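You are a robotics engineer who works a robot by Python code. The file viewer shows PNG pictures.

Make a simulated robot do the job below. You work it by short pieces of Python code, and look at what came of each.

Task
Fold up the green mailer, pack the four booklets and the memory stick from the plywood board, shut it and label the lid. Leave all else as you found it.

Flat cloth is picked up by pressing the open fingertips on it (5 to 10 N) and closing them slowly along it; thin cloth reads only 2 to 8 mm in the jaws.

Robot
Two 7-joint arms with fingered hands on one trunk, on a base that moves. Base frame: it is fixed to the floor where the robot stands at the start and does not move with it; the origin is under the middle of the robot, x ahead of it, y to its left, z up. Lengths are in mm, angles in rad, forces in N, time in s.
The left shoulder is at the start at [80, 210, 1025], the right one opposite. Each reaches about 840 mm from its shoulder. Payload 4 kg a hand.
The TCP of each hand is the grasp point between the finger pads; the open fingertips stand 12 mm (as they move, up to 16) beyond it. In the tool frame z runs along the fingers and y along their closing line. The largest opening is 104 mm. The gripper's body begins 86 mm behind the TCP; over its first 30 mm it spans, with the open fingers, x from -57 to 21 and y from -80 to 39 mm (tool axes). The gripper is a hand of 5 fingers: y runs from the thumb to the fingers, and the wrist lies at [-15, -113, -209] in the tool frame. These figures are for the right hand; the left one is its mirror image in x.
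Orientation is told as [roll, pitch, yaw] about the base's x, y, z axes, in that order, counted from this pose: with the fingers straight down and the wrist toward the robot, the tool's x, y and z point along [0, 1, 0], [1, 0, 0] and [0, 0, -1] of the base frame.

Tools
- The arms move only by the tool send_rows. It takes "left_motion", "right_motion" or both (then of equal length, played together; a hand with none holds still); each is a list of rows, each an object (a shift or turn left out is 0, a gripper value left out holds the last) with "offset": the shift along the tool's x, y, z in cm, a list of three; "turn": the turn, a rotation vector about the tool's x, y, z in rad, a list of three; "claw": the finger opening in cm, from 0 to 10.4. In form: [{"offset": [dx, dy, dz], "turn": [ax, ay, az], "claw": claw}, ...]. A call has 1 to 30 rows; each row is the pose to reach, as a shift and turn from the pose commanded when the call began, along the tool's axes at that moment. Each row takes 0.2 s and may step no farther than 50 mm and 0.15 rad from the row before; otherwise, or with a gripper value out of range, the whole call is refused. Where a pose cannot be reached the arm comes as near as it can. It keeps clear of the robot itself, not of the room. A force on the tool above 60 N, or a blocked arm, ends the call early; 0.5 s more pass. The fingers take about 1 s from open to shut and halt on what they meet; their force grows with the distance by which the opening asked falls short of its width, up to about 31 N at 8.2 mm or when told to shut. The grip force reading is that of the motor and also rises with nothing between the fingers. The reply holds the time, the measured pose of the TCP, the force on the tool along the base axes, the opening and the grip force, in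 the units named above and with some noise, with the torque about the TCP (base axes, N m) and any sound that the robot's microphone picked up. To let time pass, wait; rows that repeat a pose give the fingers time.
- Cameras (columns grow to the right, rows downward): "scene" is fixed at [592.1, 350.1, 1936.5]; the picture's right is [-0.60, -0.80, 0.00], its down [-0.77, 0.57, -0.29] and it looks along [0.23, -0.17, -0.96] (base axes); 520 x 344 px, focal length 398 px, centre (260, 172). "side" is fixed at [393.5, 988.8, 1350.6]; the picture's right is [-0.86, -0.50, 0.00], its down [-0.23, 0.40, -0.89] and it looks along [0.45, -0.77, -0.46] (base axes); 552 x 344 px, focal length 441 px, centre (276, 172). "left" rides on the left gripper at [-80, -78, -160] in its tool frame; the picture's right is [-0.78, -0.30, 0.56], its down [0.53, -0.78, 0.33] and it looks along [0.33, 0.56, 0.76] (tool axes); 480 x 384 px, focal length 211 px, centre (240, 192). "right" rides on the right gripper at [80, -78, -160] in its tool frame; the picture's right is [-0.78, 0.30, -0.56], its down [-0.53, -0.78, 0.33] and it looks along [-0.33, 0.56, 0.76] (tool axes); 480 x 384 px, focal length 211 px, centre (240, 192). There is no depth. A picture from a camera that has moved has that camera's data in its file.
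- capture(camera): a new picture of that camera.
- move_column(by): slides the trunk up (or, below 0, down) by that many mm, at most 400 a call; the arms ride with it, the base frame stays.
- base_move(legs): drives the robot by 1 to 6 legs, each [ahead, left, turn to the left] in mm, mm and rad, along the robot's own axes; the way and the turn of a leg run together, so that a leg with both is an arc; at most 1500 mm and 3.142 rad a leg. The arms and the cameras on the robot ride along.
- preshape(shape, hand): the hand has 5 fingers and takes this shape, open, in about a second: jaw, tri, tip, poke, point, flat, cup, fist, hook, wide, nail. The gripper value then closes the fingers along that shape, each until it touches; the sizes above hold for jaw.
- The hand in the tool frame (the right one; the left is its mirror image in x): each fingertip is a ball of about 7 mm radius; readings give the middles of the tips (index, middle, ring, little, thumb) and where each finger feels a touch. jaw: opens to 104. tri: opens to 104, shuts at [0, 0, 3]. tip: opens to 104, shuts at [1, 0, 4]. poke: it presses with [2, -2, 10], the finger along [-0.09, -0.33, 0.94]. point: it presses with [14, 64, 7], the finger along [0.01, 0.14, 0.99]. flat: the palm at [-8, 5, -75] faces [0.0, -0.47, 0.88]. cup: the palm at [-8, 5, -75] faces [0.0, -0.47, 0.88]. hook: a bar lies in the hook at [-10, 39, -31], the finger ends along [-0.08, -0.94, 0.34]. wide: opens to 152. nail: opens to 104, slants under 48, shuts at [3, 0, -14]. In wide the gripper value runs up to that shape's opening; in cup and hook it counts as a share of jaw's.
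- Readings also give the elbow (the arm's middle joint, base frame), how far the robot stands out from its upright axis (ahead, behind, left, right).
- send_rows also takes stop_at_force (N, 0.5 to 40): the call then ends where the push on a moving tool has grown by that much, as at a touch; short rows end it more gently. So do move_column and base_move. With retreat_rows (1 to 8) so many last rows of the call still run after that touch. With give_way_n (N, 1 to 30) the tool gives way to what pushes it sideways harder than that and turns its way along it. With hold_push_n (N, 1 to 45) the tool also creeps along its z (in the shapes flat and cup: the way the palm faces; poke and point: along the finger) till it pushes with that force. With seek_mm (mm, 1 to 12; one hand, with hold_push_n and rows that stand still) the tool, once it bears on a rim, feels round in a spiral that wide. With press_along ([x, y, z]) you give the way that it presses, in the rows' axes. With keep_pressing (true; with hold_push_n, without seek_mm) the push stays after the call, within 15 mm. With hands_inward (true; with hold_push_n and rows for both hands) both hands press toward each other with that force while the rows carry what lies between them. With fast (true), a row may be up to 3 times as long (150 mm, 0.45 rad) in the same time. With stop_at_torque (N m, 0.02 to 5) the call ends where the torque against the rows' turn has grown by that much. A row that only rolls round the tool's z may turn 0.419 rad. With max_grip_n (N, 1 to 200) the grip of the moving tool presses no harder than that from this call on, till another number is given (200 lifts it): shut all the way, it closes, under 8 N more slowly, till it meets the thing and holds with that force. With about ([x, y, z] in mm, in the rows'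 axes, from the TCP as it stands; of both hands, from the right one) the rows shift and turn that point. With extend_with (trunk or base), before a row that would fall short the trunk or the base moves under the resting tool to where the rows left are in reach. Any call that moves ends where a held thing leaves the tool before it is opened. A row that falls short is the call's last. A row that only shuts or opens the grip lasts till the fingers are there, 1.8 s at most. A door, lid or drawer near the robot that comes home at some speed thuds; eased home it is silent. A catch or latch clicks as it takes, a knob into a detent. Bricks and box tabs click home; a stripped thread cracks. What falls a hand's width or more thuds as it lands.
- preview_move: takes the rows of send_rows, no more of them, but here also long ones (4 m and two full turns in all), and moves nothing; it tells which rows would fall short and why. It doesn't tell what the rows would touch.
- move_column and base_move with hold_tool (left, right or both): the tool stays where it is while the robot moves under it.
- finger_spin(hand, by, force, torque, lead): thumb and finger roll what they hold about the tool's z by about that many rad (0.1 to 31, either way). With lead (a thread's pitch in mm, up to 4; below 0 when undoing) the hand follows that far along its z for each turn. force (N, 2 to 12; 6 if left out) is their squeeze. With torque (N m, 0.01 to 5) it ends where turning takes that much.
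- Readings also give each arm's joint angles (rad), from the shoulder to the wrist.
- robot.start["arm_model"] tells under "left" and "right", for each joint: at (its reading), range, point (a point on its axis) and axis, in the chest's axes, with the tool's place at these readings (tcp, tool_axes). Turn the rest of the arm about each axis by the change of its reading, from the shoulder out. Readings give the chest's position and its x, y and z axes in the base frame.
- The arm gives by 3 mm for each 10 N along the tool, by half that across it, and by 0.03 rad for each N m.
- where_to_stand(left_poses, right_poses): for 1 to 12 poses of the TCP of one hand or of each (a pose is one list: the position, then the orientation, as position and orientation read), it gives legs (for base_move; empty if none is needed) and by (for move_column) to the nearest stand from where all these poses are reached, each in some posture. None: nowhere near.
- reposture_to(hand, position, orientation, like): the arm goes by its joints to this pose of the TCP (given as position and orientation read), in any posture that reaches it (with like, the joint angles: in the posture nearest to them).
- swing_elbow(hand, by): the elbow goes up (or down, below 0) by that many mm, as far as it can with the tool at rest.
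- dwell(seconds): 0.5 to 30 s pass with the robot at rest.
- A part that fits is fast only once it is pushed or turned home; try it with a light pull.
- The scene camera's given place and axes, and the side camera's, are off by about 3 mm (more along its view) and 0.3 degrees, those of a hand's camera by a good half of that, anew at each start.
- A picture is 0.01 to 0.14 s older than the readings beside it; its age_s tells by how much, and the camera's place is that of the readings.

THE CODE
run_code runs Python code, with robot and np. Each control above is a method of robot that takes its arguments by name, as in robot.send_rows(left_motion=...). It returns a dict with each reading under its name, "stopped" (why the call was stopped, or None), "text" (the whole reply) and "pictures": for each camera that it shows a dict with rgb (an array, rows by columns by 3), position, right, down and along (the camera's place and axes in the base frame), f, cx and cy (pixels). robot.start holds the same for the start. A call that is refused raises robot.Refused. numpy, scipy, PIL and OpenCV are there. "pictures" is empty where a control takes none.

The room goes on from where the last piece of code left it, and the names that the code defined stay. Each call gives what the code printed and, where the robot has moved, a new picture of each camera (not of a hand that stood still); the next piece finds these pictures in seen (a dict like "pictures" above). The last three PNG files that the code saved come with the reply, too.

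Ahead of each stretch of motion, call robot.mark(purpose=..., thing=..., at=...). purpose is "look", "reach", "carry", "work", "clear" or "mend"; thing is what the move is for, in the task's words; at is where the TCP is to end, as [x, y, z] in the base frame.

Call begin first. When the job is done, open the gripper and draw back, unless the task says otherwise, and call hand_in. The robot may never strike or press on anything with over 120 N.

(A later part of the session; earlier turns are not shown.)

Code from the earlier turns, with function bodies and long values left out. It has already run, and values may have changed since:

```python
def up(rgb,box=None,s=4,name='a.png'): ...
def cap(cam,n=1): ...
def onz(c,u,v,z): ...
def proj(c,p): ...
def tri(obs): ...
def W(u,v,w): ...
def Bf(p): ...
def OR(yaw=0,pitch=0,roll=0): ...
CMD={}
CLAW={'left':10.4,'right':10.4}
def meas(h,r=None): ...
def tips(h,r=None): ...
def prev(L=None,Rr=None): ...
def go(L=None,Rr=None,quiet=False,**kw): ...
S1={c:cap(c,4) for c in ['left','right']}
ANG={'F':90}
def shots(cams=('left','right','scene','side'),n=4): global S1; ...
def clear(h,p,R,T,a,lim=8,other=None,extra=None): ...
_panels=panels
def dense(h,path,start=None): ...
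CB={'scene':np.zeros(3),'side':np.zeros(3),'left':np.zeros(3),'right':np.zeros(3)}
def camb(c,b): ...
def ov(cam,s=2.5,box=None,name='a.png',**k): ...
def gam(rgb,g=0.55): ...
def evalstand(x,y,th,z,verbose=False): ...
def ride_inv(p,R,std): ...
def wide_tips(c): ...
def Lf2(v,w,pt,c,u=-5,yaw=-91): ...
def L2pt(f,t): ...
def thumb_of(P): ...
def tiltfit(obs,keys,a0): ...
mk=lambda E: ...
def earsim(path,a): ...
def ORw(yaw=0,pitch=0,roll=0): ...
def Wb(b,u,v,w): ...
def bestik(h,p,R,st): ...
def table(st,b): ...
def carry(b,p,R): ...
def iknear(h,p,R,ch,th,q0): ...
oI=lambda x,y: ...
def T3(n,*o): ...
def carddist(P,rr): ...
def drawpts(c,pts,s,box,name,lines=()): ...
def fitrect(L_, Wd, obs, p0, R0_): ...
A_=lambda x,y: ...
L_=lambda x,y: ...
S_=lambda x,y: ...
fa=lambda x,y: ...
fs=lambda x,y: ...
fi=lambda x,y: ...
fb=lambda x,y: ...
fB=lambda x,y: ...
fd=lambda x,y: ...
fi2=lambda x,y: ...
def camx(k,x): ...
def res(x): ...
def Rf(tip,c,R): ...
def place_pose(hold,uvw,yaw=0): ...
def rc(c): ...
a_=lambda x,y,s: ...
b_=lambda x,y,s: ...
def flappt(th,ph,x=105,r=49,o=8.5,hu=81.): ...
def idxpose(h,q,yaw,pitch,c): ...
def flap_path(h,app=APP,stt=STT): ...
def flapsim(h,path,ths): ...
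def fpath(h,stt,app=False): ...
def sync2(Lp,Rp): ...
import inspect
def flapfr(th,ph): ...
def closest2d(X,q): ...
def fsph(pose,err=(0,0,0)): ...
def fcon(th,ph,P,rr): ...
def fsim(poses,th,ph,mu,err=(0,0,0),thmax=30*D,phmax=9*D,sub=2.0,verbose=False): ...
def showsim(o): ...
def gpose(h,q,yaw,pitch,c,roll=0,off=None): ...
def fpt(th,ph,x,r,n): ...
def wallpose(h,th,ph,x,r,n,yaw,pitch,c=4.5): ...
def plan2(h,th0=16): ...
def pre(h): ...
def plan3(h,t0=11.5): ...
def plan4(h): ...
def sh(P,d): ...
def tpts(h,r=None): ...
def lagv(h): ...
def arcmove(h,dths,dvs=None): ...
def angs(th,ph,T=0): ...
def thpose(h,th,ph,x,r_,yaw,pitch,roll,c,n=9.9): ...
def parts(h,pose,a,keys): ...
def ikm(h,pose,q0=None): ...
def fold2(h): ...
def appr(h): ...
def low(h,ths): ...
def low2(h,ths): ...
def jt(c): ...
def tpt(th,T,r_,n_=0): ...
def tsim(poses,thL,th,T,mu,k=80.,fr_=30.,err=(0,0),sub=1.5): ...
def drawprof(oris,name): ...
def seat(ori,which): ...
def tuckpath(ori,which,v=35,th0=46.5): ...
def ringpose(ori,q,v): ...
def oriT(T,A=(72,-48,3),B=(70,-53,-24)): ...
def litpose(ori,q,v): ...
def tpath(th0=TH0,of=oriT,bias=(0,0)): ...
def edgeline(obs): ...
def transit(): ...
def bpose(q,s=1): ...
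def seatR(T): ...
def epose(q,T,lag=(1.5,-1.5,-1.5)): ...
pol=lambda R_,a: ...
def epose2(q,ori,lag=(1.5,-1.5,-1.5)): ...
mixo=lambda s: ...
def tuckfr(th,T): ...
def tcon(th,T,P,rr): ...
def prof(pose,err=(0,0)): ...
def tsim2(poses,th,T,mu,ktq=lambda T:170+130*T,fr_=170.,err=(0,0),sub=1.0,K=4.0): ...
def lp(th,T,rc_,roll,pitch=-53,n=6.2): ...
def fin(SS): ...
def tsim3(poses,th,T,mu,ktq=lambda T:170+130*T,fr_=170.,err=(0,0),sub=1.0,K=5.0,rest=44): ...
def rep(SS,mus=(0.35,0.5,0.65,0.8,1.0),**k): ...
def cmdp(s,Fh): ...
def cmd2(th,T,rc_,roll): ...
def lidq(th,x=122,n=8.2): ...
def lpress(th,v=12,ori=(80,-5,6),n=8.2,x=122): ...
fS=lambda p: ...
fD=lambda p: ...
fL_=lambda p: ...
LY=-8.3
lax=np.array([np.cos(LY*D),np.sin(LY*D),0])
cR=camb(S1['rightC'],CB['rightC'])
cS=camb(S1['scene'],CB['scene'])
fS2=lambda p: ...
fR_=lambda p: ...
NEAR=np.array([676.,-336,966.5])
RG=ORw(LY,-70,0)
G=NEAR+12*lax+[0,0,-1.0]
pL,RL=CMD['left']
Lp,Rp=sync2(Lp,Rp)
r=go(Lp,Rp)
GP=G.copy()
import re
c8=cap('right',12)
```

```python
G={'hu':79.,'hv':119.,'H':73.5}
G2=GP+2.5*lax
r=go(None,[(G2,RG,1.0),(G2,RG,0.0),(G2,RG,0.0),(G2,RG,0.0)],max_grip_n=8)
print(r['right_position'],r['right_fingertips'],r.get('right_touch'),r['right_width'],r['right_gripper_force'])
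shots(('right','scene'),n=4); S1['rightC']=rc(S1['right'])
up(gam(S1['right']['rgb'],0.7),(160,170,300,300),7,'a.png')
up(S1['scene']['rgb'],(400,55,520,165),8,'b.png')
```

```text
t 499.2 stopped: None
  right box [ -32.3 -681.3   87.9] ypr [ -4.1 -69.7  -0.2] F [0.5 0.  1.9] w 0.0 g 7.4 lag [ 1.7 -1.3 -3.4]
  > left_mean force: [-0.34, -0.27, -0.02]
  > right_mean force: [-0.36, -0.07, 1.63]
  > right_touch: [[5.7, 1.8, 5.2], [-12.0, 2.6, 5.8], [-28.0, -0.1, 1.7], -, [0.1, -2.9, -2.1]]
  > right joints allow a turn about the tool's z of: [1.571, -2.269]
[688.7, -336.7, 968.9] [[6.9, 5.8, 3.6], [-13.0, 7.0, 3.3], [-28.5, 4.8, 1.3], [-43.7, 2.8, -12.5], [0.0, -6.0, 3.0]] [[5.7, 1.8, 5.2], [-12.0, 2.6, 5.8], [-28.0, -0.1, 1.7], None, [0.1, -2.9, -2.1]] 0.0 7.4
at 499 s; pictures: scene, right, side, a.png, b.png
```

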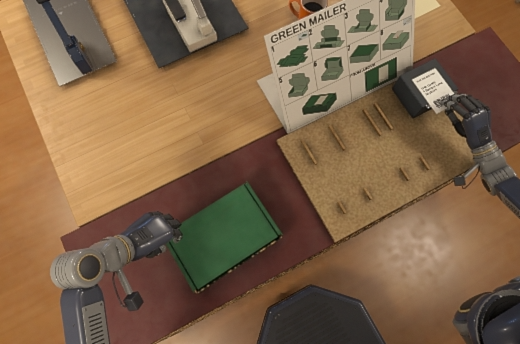

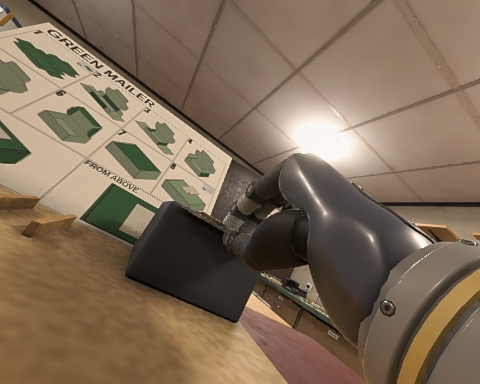

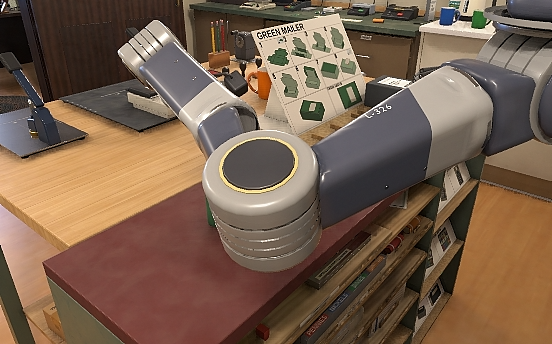

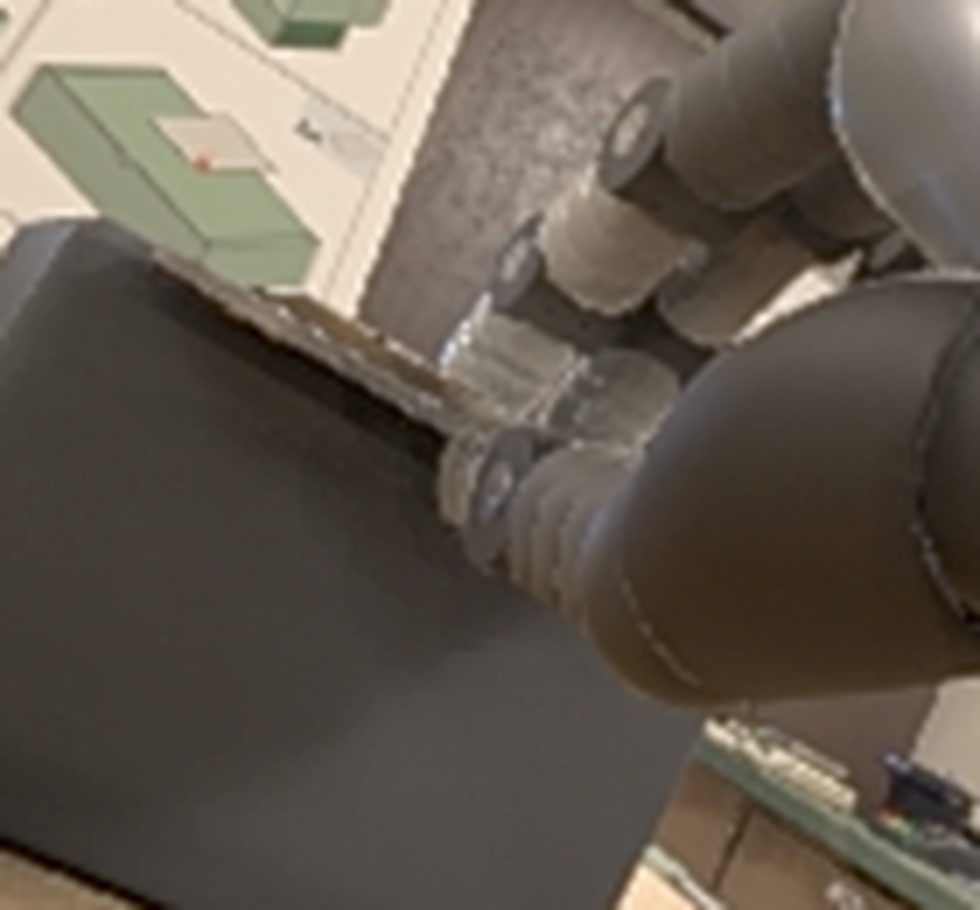

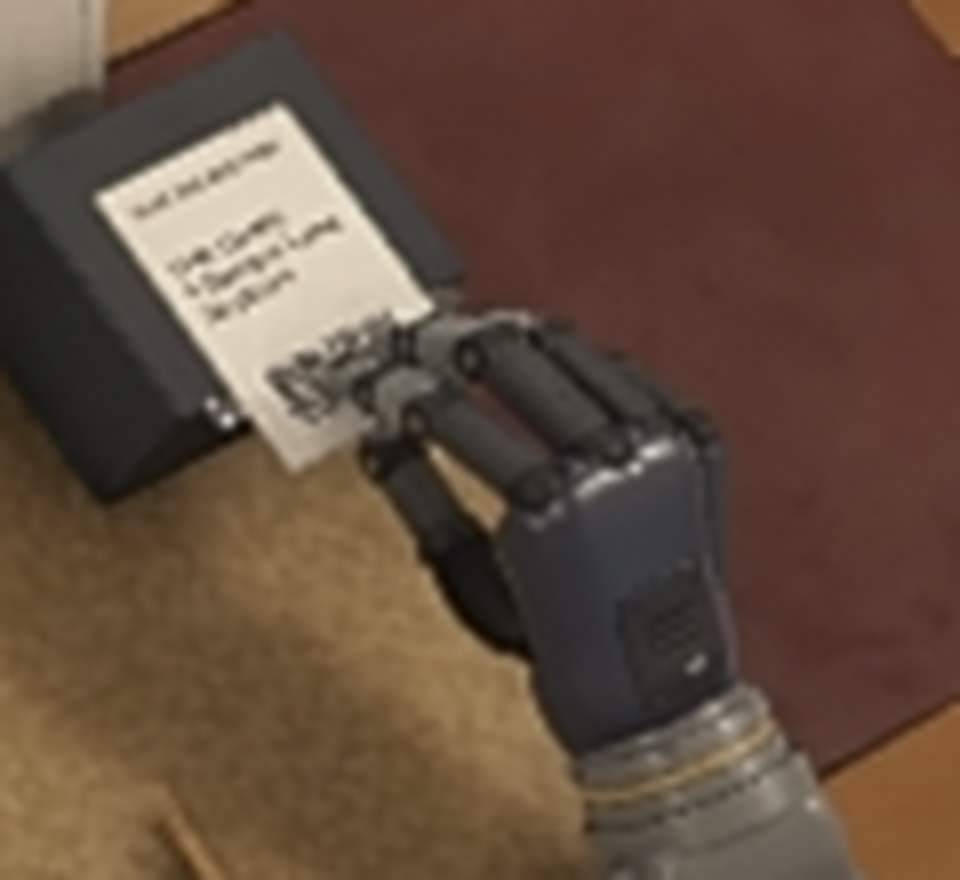

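```python
robot.mark(purpose='carry',thing='label',at=W(-43,0,112).round().tolist())
r=go(None,[(G2-3*lax+[0,0,8],RG,0),(G2-8*lax+[0,0,18],RG,0),(G2-14*lax+[0,0,32],RG,0),(G2-20*lax+[0,0,52],RG,0)],stop_at_force=8)
print(r['right_position'],r['right_fingertips'],r.get('right_touch'),r['right_width'],r['right_gripper_force'])
shots(('right','scene','side','left'),n=4); S1['rightC']=rc(S1['right'])
up(gam(S1['right']['rgb'],0.7),(130,150,300,320),6,'a.png')
up(S1['scene']['rgb'],(400,45,520,155),8,'b.png')
up(S1['side']['rgb'],(350,40,470,125),8,'c.png')
```

```text
t 502.7 stopped: None
  right box [ -52.  -681.8  137.6] ypr [ -4.6 -69.6   0.2] F [-0.1 -0.3 -0.3] w 0.0 g 8.2 lag [ 1.5  0.8 -1.1]
  > right_touch: [[6.8, 0.9, 4.2], [-10.7, 1.0, 3.2], -, -, [0.0, -0.5, 2.7]]
  > right joints allow a turn about the tool's z of: [1.571, -1.92]
[669.0, -335.9, 1018.6] [[6.9, 5.8, 3.6], [-11.1, 5.9, 4.5], [-27.2, 1.8, 0.7], [-42.1, 3.2, -12.4], [0.8, -4.9, 2.2]] [[6.8, 0.9, 4.2], [-10.7, 1.0, 3.2], None, None, [0.0, -0.5, 2.7]] 0.0 8.2
at 503 s; pictures: scene, right, side, a.png, b.png, c.png
```

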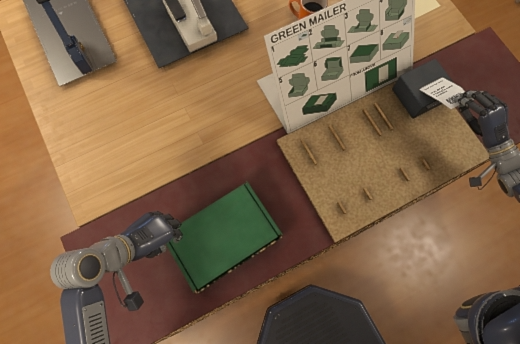

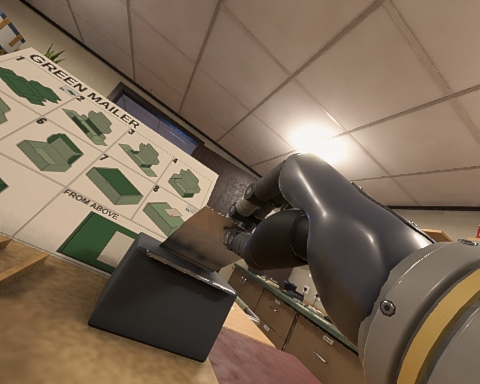

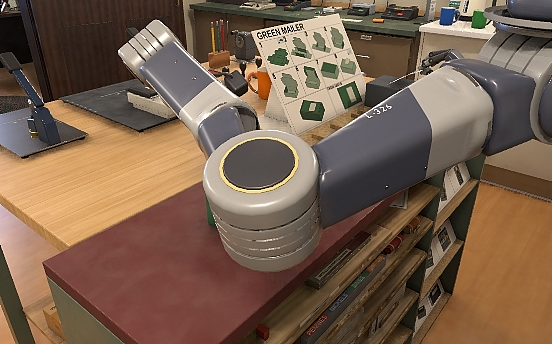

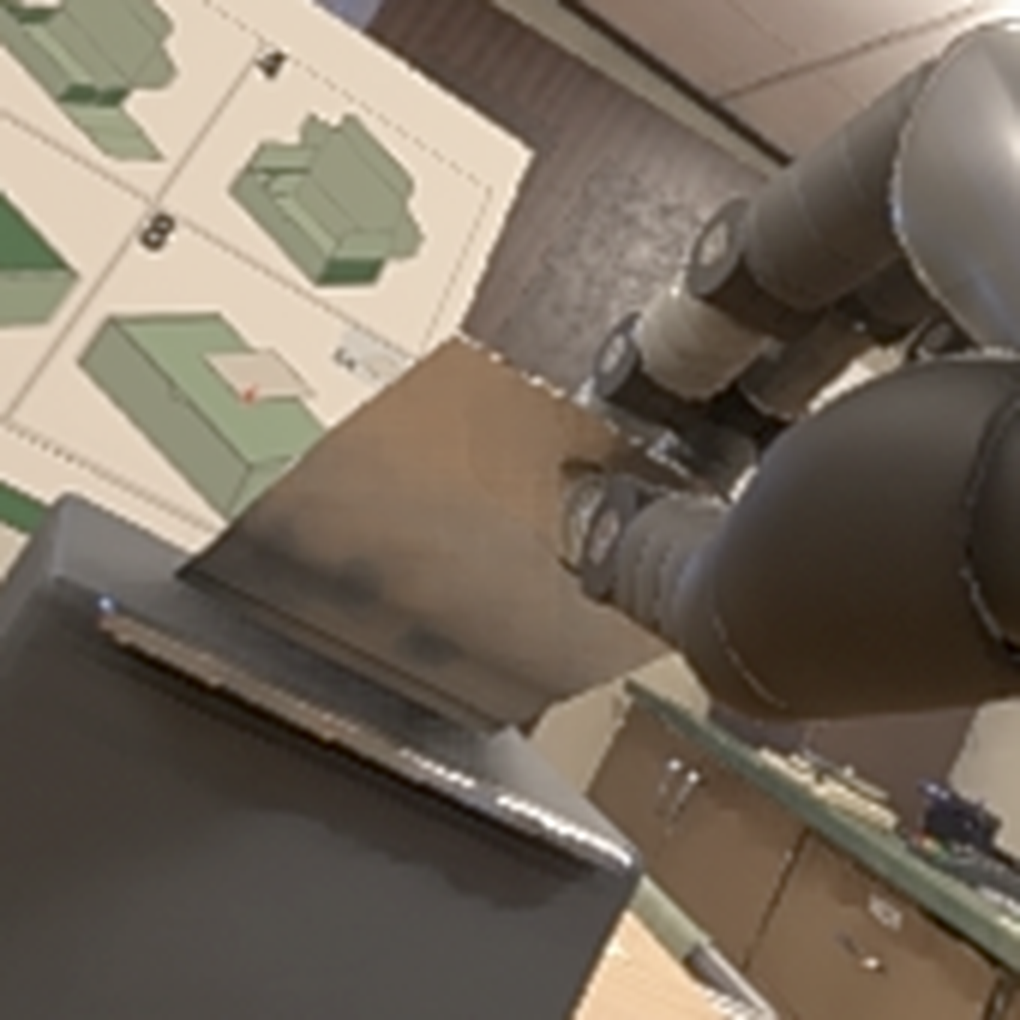

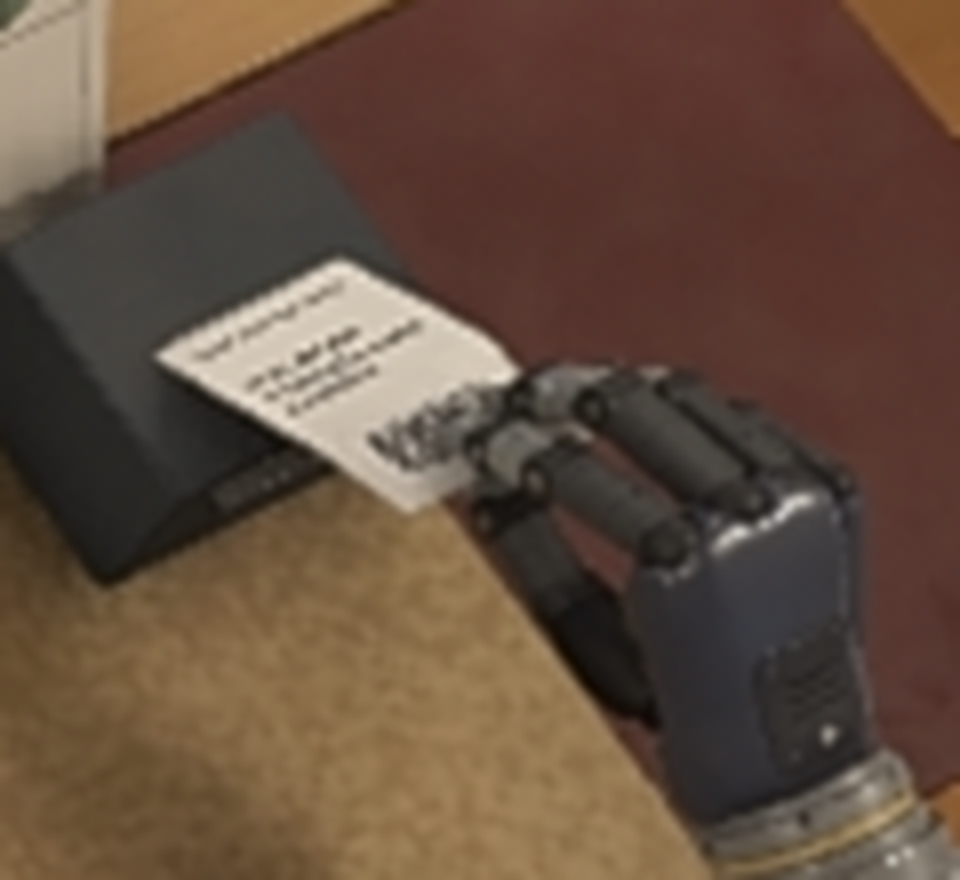

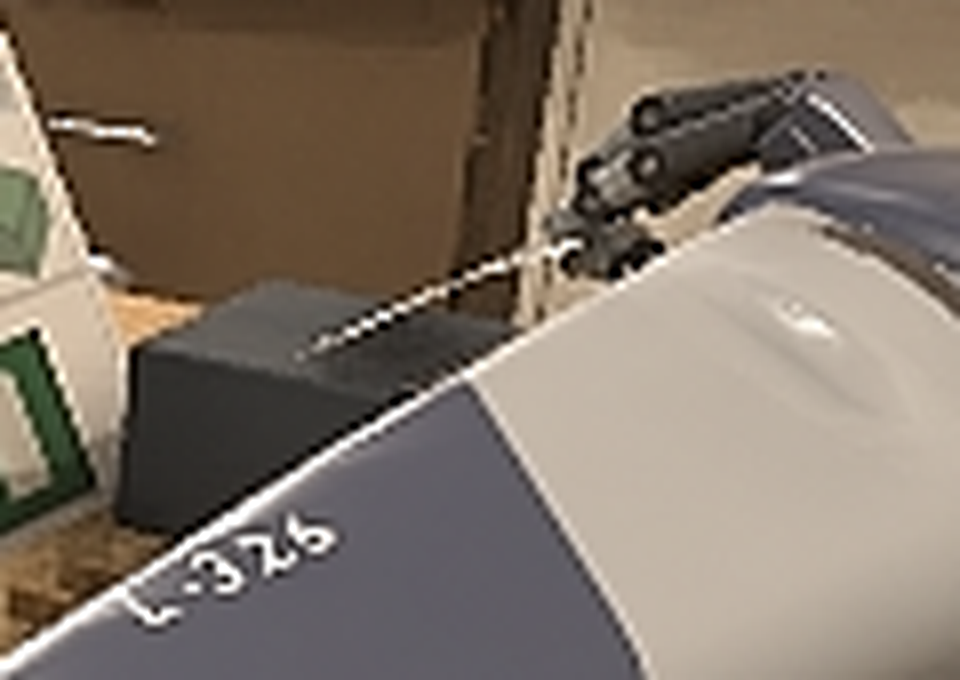

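```python
hov=(W(-48,0,178),OR(0,-70,0),0)
way=[(np.array([660,-332,1048.]),RG,0),(np.array([654,-310,1074.]),RG,0),(np.array([654,-268,1086.]),RG,0),(np.array([676,-20,1086.]),ORw(-6.5,-70,0),0),(np.array([706,250,1078.]),ORw(-4.5,-70,0),0),(W(-49,-45,188),OR(0,-70,0),0),(W(-48,-14,181),OR(0,-70,0),0),hov]
Rd=dense('right',way); print(len(Rd)); _=prev(None,Rd)
print(clear('right',*hov[:2],jt(0),ANG,20,other=('left',*CMD['left'],jt(2))))
r=go(None,Rd)
print(r.get('right_touch'))
shots(n=5); S1['rightC']=rc(S1['right'])
up(gam(S1['right']['rgb'],0.7),(100,150,300,350),5,'a.png')
up(S1['scene']['rgb'],(150,170,310,310),6,'b.png')
up(gam(S1['left']['rgb'],0.8),(200,20,440,280),4,'c.png')
```

```text
19
every row is in reach
right fingertips at the last pose, as now bent (base frame): [[723.0, 350.0, 1065.0], [722.0, 333.0, 1065.0], [715.0, 317.0, 1063.0], [704.0, 303.0, 1068.0], [717.0, 344.0, 1056.0]]
{}
t 507.6 stopped: None
  right box [-51.9   0.2 180.6] ypr [ -0.3 -69.7   0.5] F [0.6 0.  0.5] w 0.0 g 7.5 lag [ 3.9 -0.2 -2.6]
  > right_touch: [[5.5, -0.2, 2.7], [-10.6, 0.2, 2.7], -, -, [0.2, -0.2, 3.5]]
  > right joints allow a turn about the tool's z of: [4.014, -0.524]
[[5.5, -0.2, 2.7], [-10.6, 0.2, 2.7], None, None, [0.2, -0.2, 3.5]]
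at 508 s; pictures: scene, right, side, a.png, b.png, c.png
```

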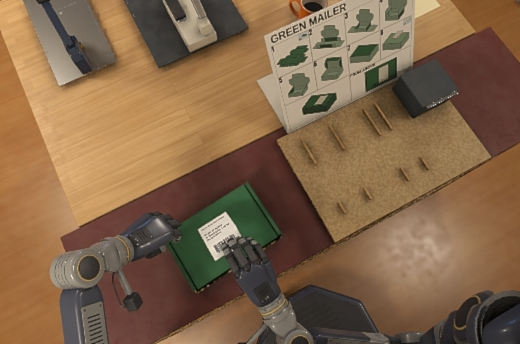

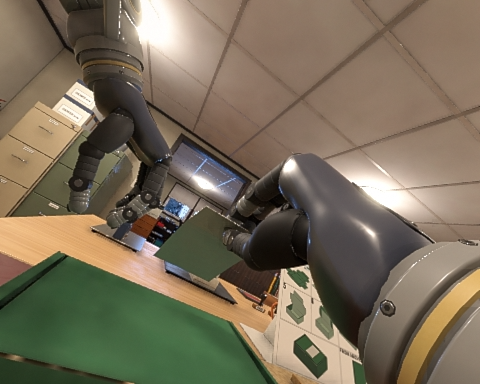

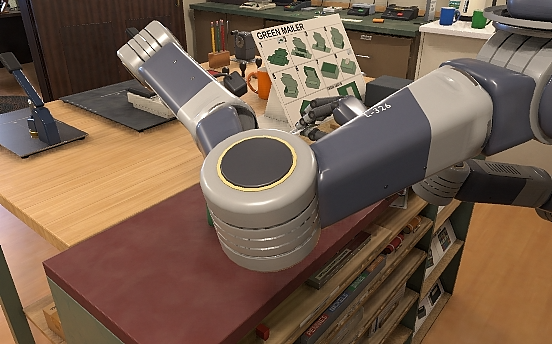

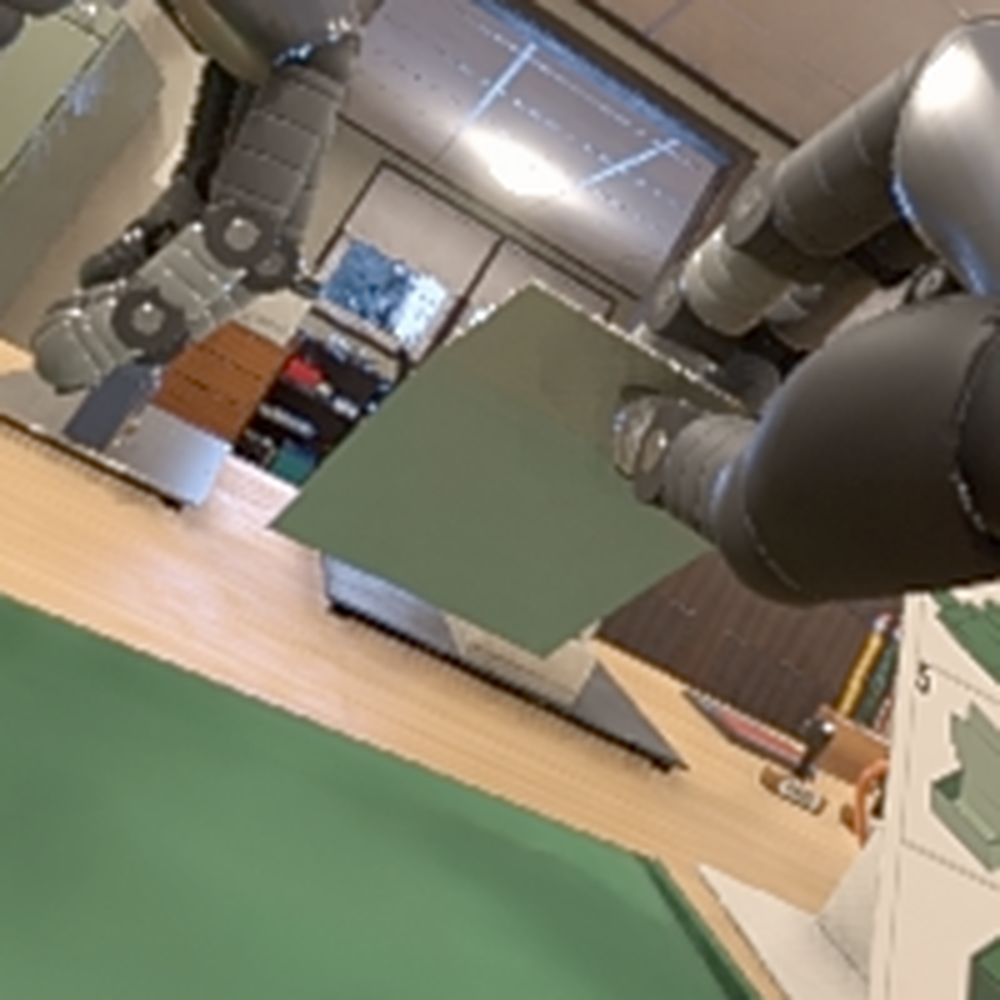

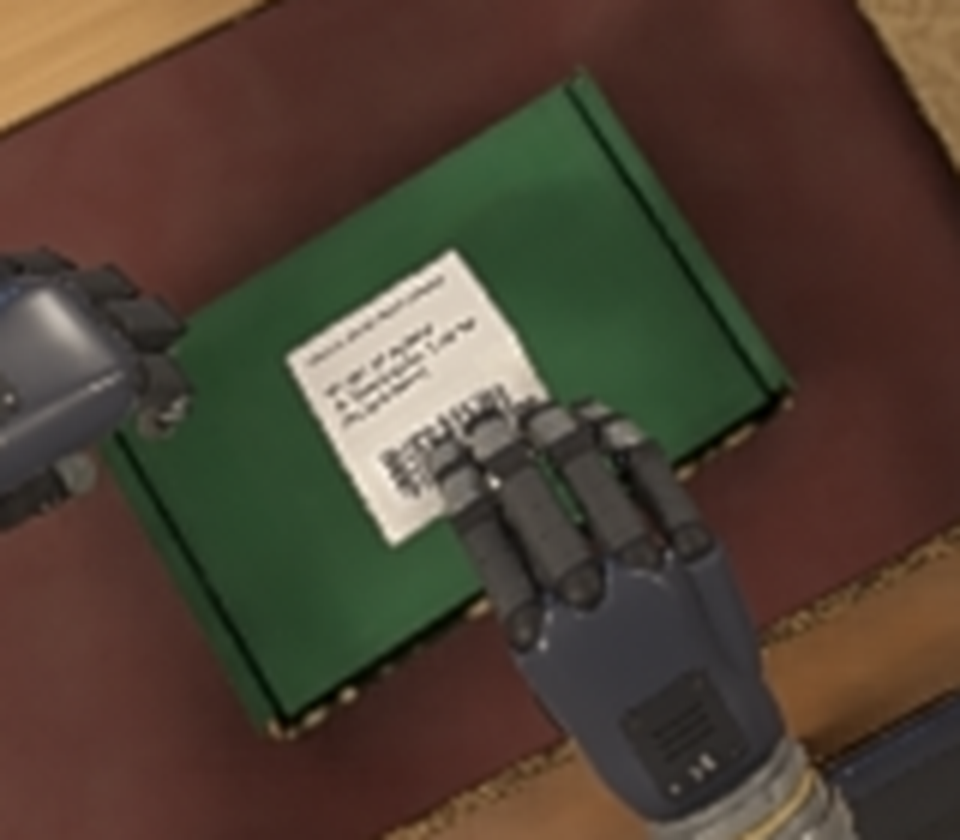

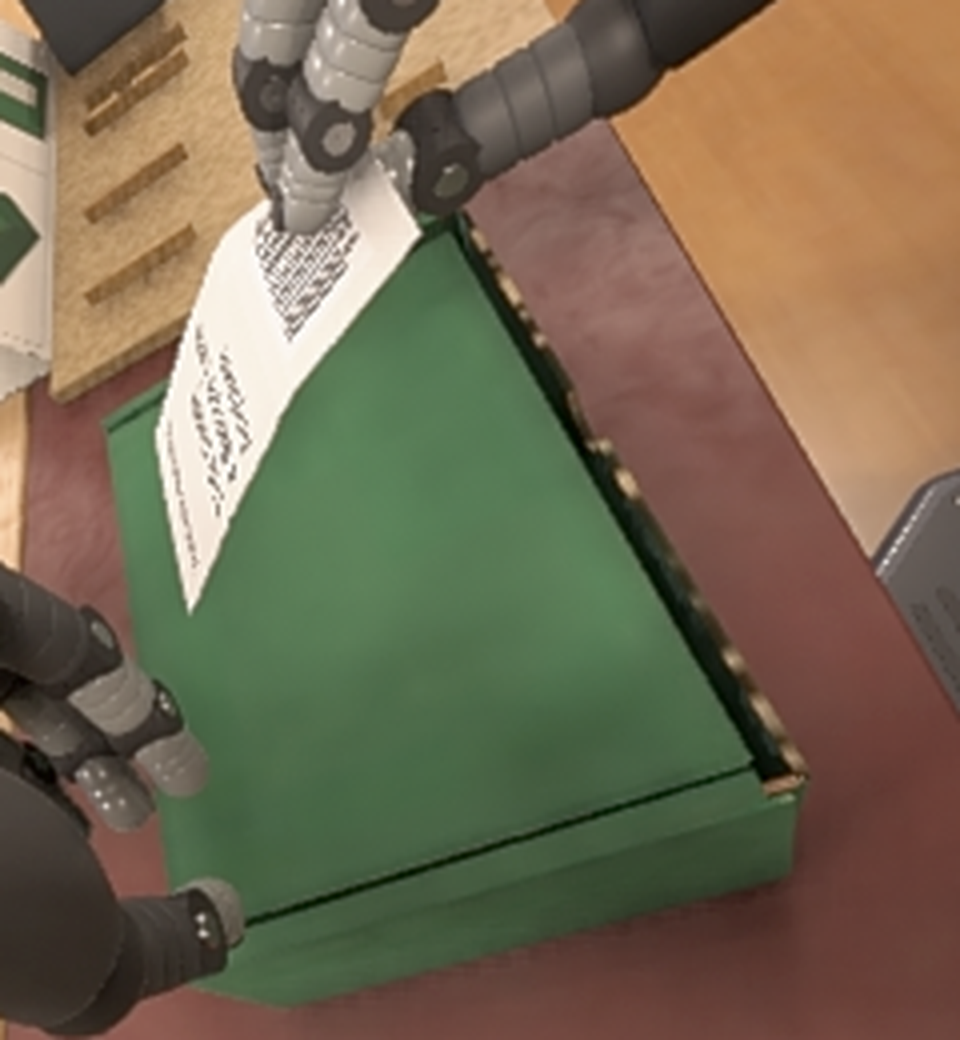

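```python
cS=camb(S1['scene'],CB['scene']); cR=camb(S1['rightC'],CB['rightC']); cL=camb(S1['left'],CB['left'])
fS=lambda p:tuple(np.array(p)/6+(150,170)); fR_=lambda p:tuple(np.array(p)/5+(100,150)); fL_=lambda p:tuple(np.array(p)/4+(200,20))
LP={}
for n,s_,r_,l_ in [('FL',(287,356),(270,527),(191,614)),('FR',(453,248),(543,657),(155,432)),('NL',(392,549),(533,281),(422,237)),('bendL',None,(447,342),(284,407))]:
    ob_=[(cR,*fR_(r_)),(cL,*fL_(l_))]+([(cS,*fS(s_))] if s_ else [])
    p,e=tri(ob_); LP[n]=Bf(p); print(n,Bf(p),np.round(e,1).tolist(), Bf(tri(ob_[1:])[0]) if s_ else '')
for n,s_,l_ in [('lidFL',(288,712),(750,762)),('lidFR',(767,398),(452,232))]:
    p,e=tri([(cL,*fL_(l_)),(cS,*fS(s_))]); print(n,Bf(p),np.round(e,1).tolist())
for n,s_,w_ in [('lidBR',(568,86),77),('boxBR',(582,64),76),('boxFR',(798,390),76),('boxFL',(270,742),76),('lidFL',(288,712),71),('lidFR',(767,398),71),('left',(108,420),77)]: print(n,Bf(onz(cS,*fS(s_),881+w_)))
ANG.update(lid=92,T=86,fL=88,fR=88)
ov('scene',6,(150,170,310,310),'a.png',only=['lid','F','SL','SR'])
ov('left',4,(200,20,440,280),'b.png',only=['lid','F','SL','SR'])
ov('rightC',3,(0,200,320,384),'c.png',only=['lid','F','SL','SR'])
```

```text
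FL [ 31.1  38.2 119.5] [[-0.6, 0.1], [-0.8, -0.2], [0.2, 0.2]] [ 31.3  38.3 118.7]
FR [ 32.1 -38.8 119.6] [[0.5, -0.0], [-0.5, 0.7], [0.1, 0.3]] [ 32. -39. 120.]
NL [-62.   38.4 186.6] [[-1.0, 0.1], [0.4, -1.1], [0.0, -0.2]] [-61.9  38.7 186.1]
bendL [-24.6  38.5 171.2] [[-2.7, 0.8], [-0.9, -3.0]] 
lidFL [-79.8 112.1  70.1] [[0.4, 0.0], [-0.0, -0.1]]
lidFR [ -80.2 -116.5   66.5] [[-0.2, 0.1], [0.0, 0.1]]
lidBR [  75.  -117.8   77. ]
boxBR [  80.2 -128.1   76. ]
boxFR [ -85. -128.   76.]
boxFL [-86.5 123.1  76. ]
lidFL [-80.1 112.1  71. ]
lidFR [ -80.3 -116.1   71. ]
left [ 58. 115.  77.]
at 508 s; pictures: a.png, b.png, c.png
```

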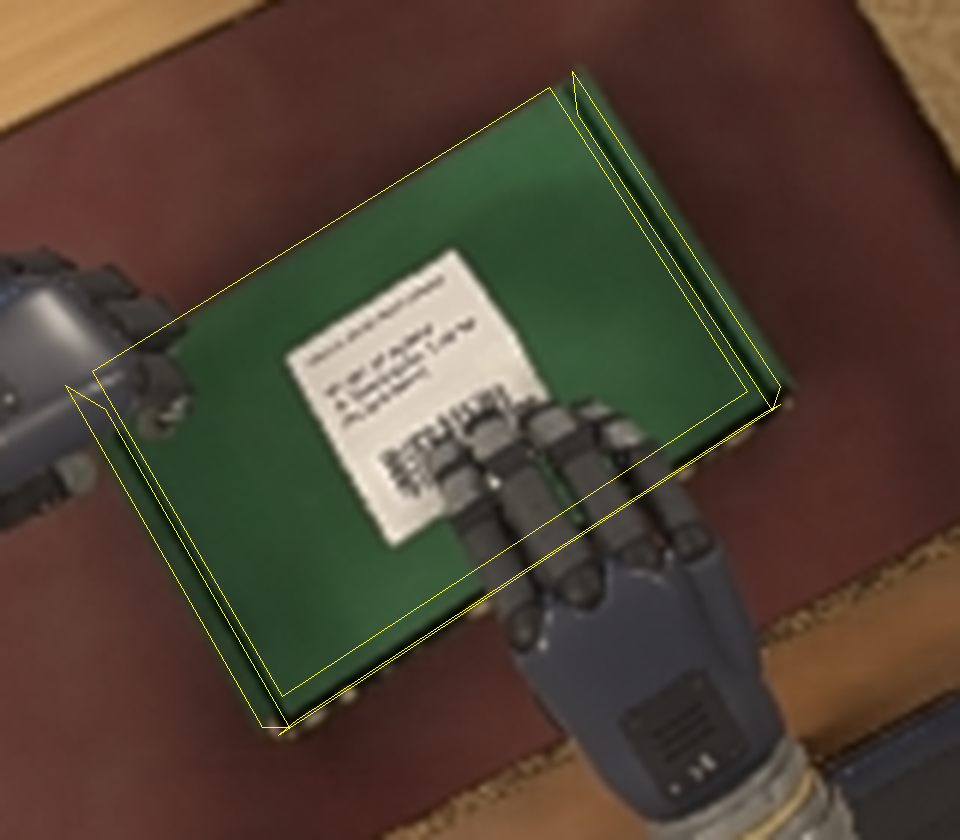

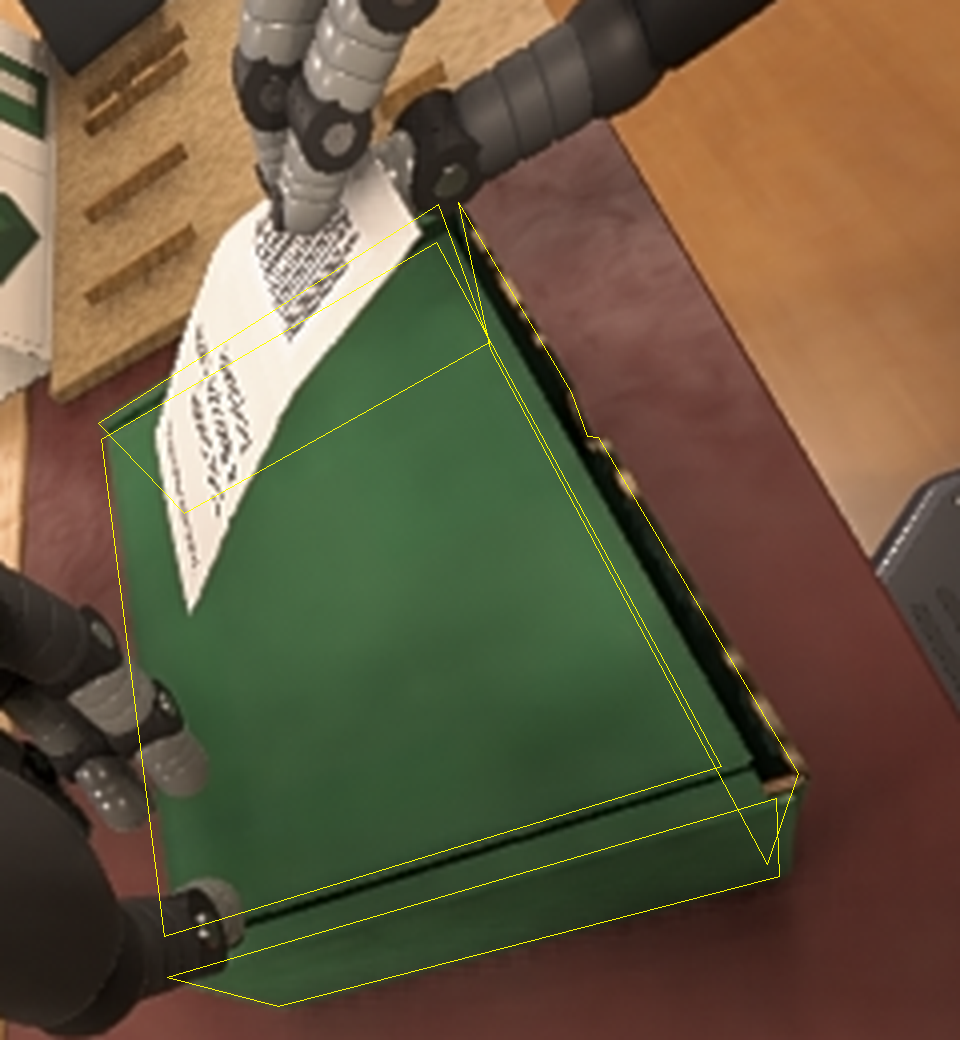

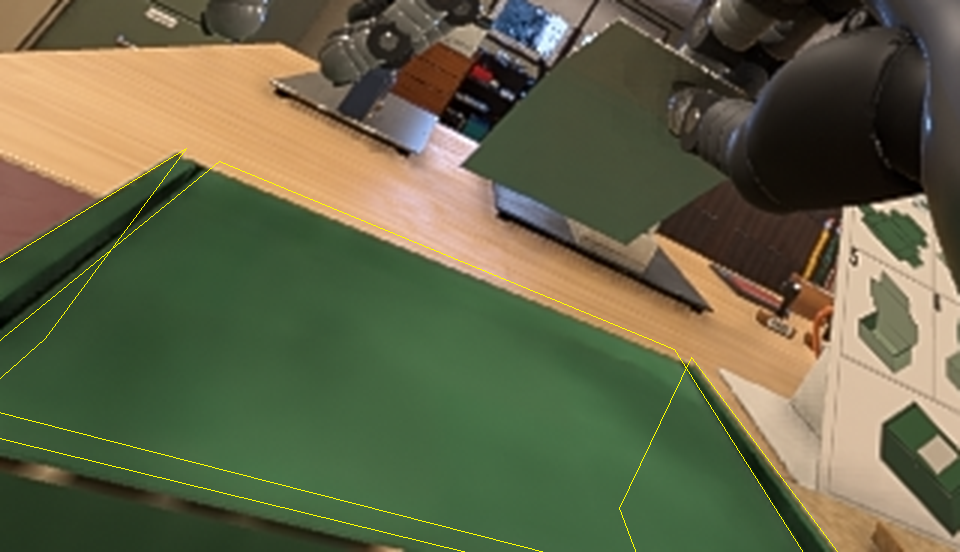

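```python
import inspect
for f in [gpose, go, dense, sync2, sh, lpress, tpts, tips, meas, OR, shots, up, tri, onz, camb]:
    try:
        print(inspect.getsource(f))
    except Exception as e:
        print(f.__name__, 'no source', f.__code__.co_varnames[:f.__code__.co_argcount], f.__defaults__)
print(CMD['left'], CMD['right'], CLAW)
S1=shots(['scene','side','left','right'],3)
print(S1.keys())
```

```text
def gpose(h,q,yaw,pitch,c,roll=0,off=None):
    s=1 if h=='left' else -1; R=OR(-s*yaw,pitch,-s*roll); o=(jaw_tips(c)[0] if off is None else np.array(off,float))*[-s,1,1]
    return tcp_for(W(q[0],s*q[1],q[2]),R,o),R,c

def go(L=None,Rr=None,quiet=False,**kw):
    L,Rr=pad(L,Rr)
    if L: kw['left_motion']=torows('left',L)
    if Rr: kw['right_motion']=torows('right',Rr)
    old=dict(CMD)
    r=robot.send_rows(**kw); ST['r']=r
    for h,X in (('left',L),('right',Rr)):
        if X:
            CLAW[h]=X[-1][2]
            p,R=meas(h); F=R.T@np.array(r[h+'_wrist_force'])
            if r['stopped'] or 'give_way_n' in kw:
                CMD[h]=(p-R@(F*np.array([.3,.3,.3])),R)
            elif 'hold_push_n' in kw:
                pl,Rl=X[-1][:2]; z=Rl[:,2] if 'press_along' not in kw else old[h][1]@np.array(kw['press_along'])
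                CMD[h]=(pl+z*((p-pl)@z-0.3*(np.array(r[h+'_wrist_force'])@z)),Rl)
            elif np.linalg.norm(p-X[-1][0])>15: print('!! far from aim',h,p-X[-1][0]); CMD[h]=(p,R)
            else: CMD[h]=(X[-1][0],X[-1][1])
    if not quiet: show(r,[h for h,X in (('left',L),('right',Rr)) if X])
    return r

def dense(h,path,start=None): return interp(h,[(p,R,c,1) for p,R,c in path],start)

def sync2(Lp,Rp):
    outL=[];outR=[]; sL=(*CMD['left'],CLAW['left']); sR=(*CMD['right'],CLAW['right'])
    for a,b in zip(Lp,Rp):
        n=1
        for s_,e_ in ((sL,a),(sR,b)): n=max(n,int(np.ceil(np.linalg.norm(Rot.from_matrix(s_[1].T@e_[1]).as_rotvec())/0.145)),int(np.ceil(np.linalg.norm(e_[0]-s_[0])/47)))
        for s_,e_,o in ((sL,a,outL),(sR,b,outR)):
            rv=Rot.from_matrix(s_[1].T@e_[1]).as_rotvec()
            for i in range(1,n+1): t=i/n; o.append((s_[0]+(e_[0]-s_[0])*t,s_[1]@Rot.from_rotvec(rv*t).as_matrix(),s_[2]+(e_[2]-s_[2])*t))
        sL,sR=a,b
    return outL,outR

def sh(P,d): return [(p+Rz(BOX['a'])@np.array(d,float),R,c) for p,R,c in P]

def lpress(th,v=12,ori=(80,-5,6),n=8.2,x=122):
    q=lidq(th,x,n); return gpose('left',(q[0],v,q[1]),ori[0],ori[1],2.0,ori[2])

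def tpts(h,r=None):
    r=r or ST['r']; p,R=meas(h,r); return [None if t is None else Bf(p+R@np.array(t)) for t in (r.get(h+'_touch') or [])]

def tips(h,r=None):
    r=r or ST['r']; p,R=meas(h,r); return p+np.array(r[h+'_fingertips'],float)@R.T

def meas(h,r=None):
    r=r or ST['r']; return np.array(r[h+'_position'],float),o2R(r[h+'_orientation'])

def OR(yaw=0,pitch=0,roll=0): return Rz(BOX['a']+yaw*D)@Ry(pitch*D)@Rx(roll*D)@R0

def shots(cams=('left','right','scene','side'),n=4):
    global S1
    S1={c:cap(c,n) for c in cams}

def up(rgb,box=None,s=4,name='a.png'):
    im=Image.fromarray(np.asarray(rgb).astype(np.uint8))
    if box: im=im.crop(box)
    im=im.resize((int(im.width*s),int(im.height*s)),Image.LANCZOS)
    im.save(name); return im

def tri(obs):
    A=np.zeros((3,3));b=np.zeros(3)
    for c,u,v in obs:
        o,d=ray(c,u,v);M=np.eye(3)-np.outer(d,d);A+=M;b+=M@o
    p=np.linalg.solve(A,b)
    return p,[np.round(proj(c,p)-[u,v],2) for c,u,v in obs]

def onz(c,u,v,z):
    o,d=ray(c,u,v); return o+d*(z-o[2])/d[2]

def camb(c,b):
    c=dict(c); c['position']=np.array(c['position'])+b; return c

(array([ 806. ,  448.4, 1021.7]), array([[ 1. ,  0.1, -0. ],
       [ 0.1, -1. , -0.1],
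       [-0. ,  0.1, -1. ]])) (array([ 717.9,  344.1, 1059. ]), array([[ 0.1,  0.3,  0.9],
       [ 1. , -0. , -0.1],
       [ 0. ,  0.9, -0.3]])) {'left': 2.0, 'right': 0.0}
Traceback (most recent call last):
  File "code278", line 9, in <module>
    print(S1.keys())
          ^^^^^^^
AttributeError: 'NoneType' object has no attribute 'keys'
at 508 s; pictures: none, as the robot has not moved
```

```python
shots(('scene','side','left','right'),4)
for k in S1: print(k, np.round(S1[k]['position'],1))
up(S1['left']['rgb'],None,2.2,'l.png'); up(S1['right']['rgb'],None,2.2,'r.png'); 
print(proj(S1['scene'],W(0,0,75)))
up(S1['scene']['rgb'],(120,60,330,260),5,'s.png')
print(CB)
```

```text
scene [ 592.1  350.1 1936.5]
side [ 393.5  988.8 1350.6]
left [ 725.   529.6 1175.4]
right [ 541.7  435.3 1046.9]
[220.7 230.9]
{'scene': array([ 6.2, -5.3,  3. ]), 'side': array([-1.2,  4.3,  2.3]), 'left': array([0., 0., 0.]), 'right': array([0., 0., 0.]), 'rightA': array([0., 0., 0.]), 'rightC': array([0., 0., 0.])}
at 508 s; pictures: l.png, r.png, s.png
```

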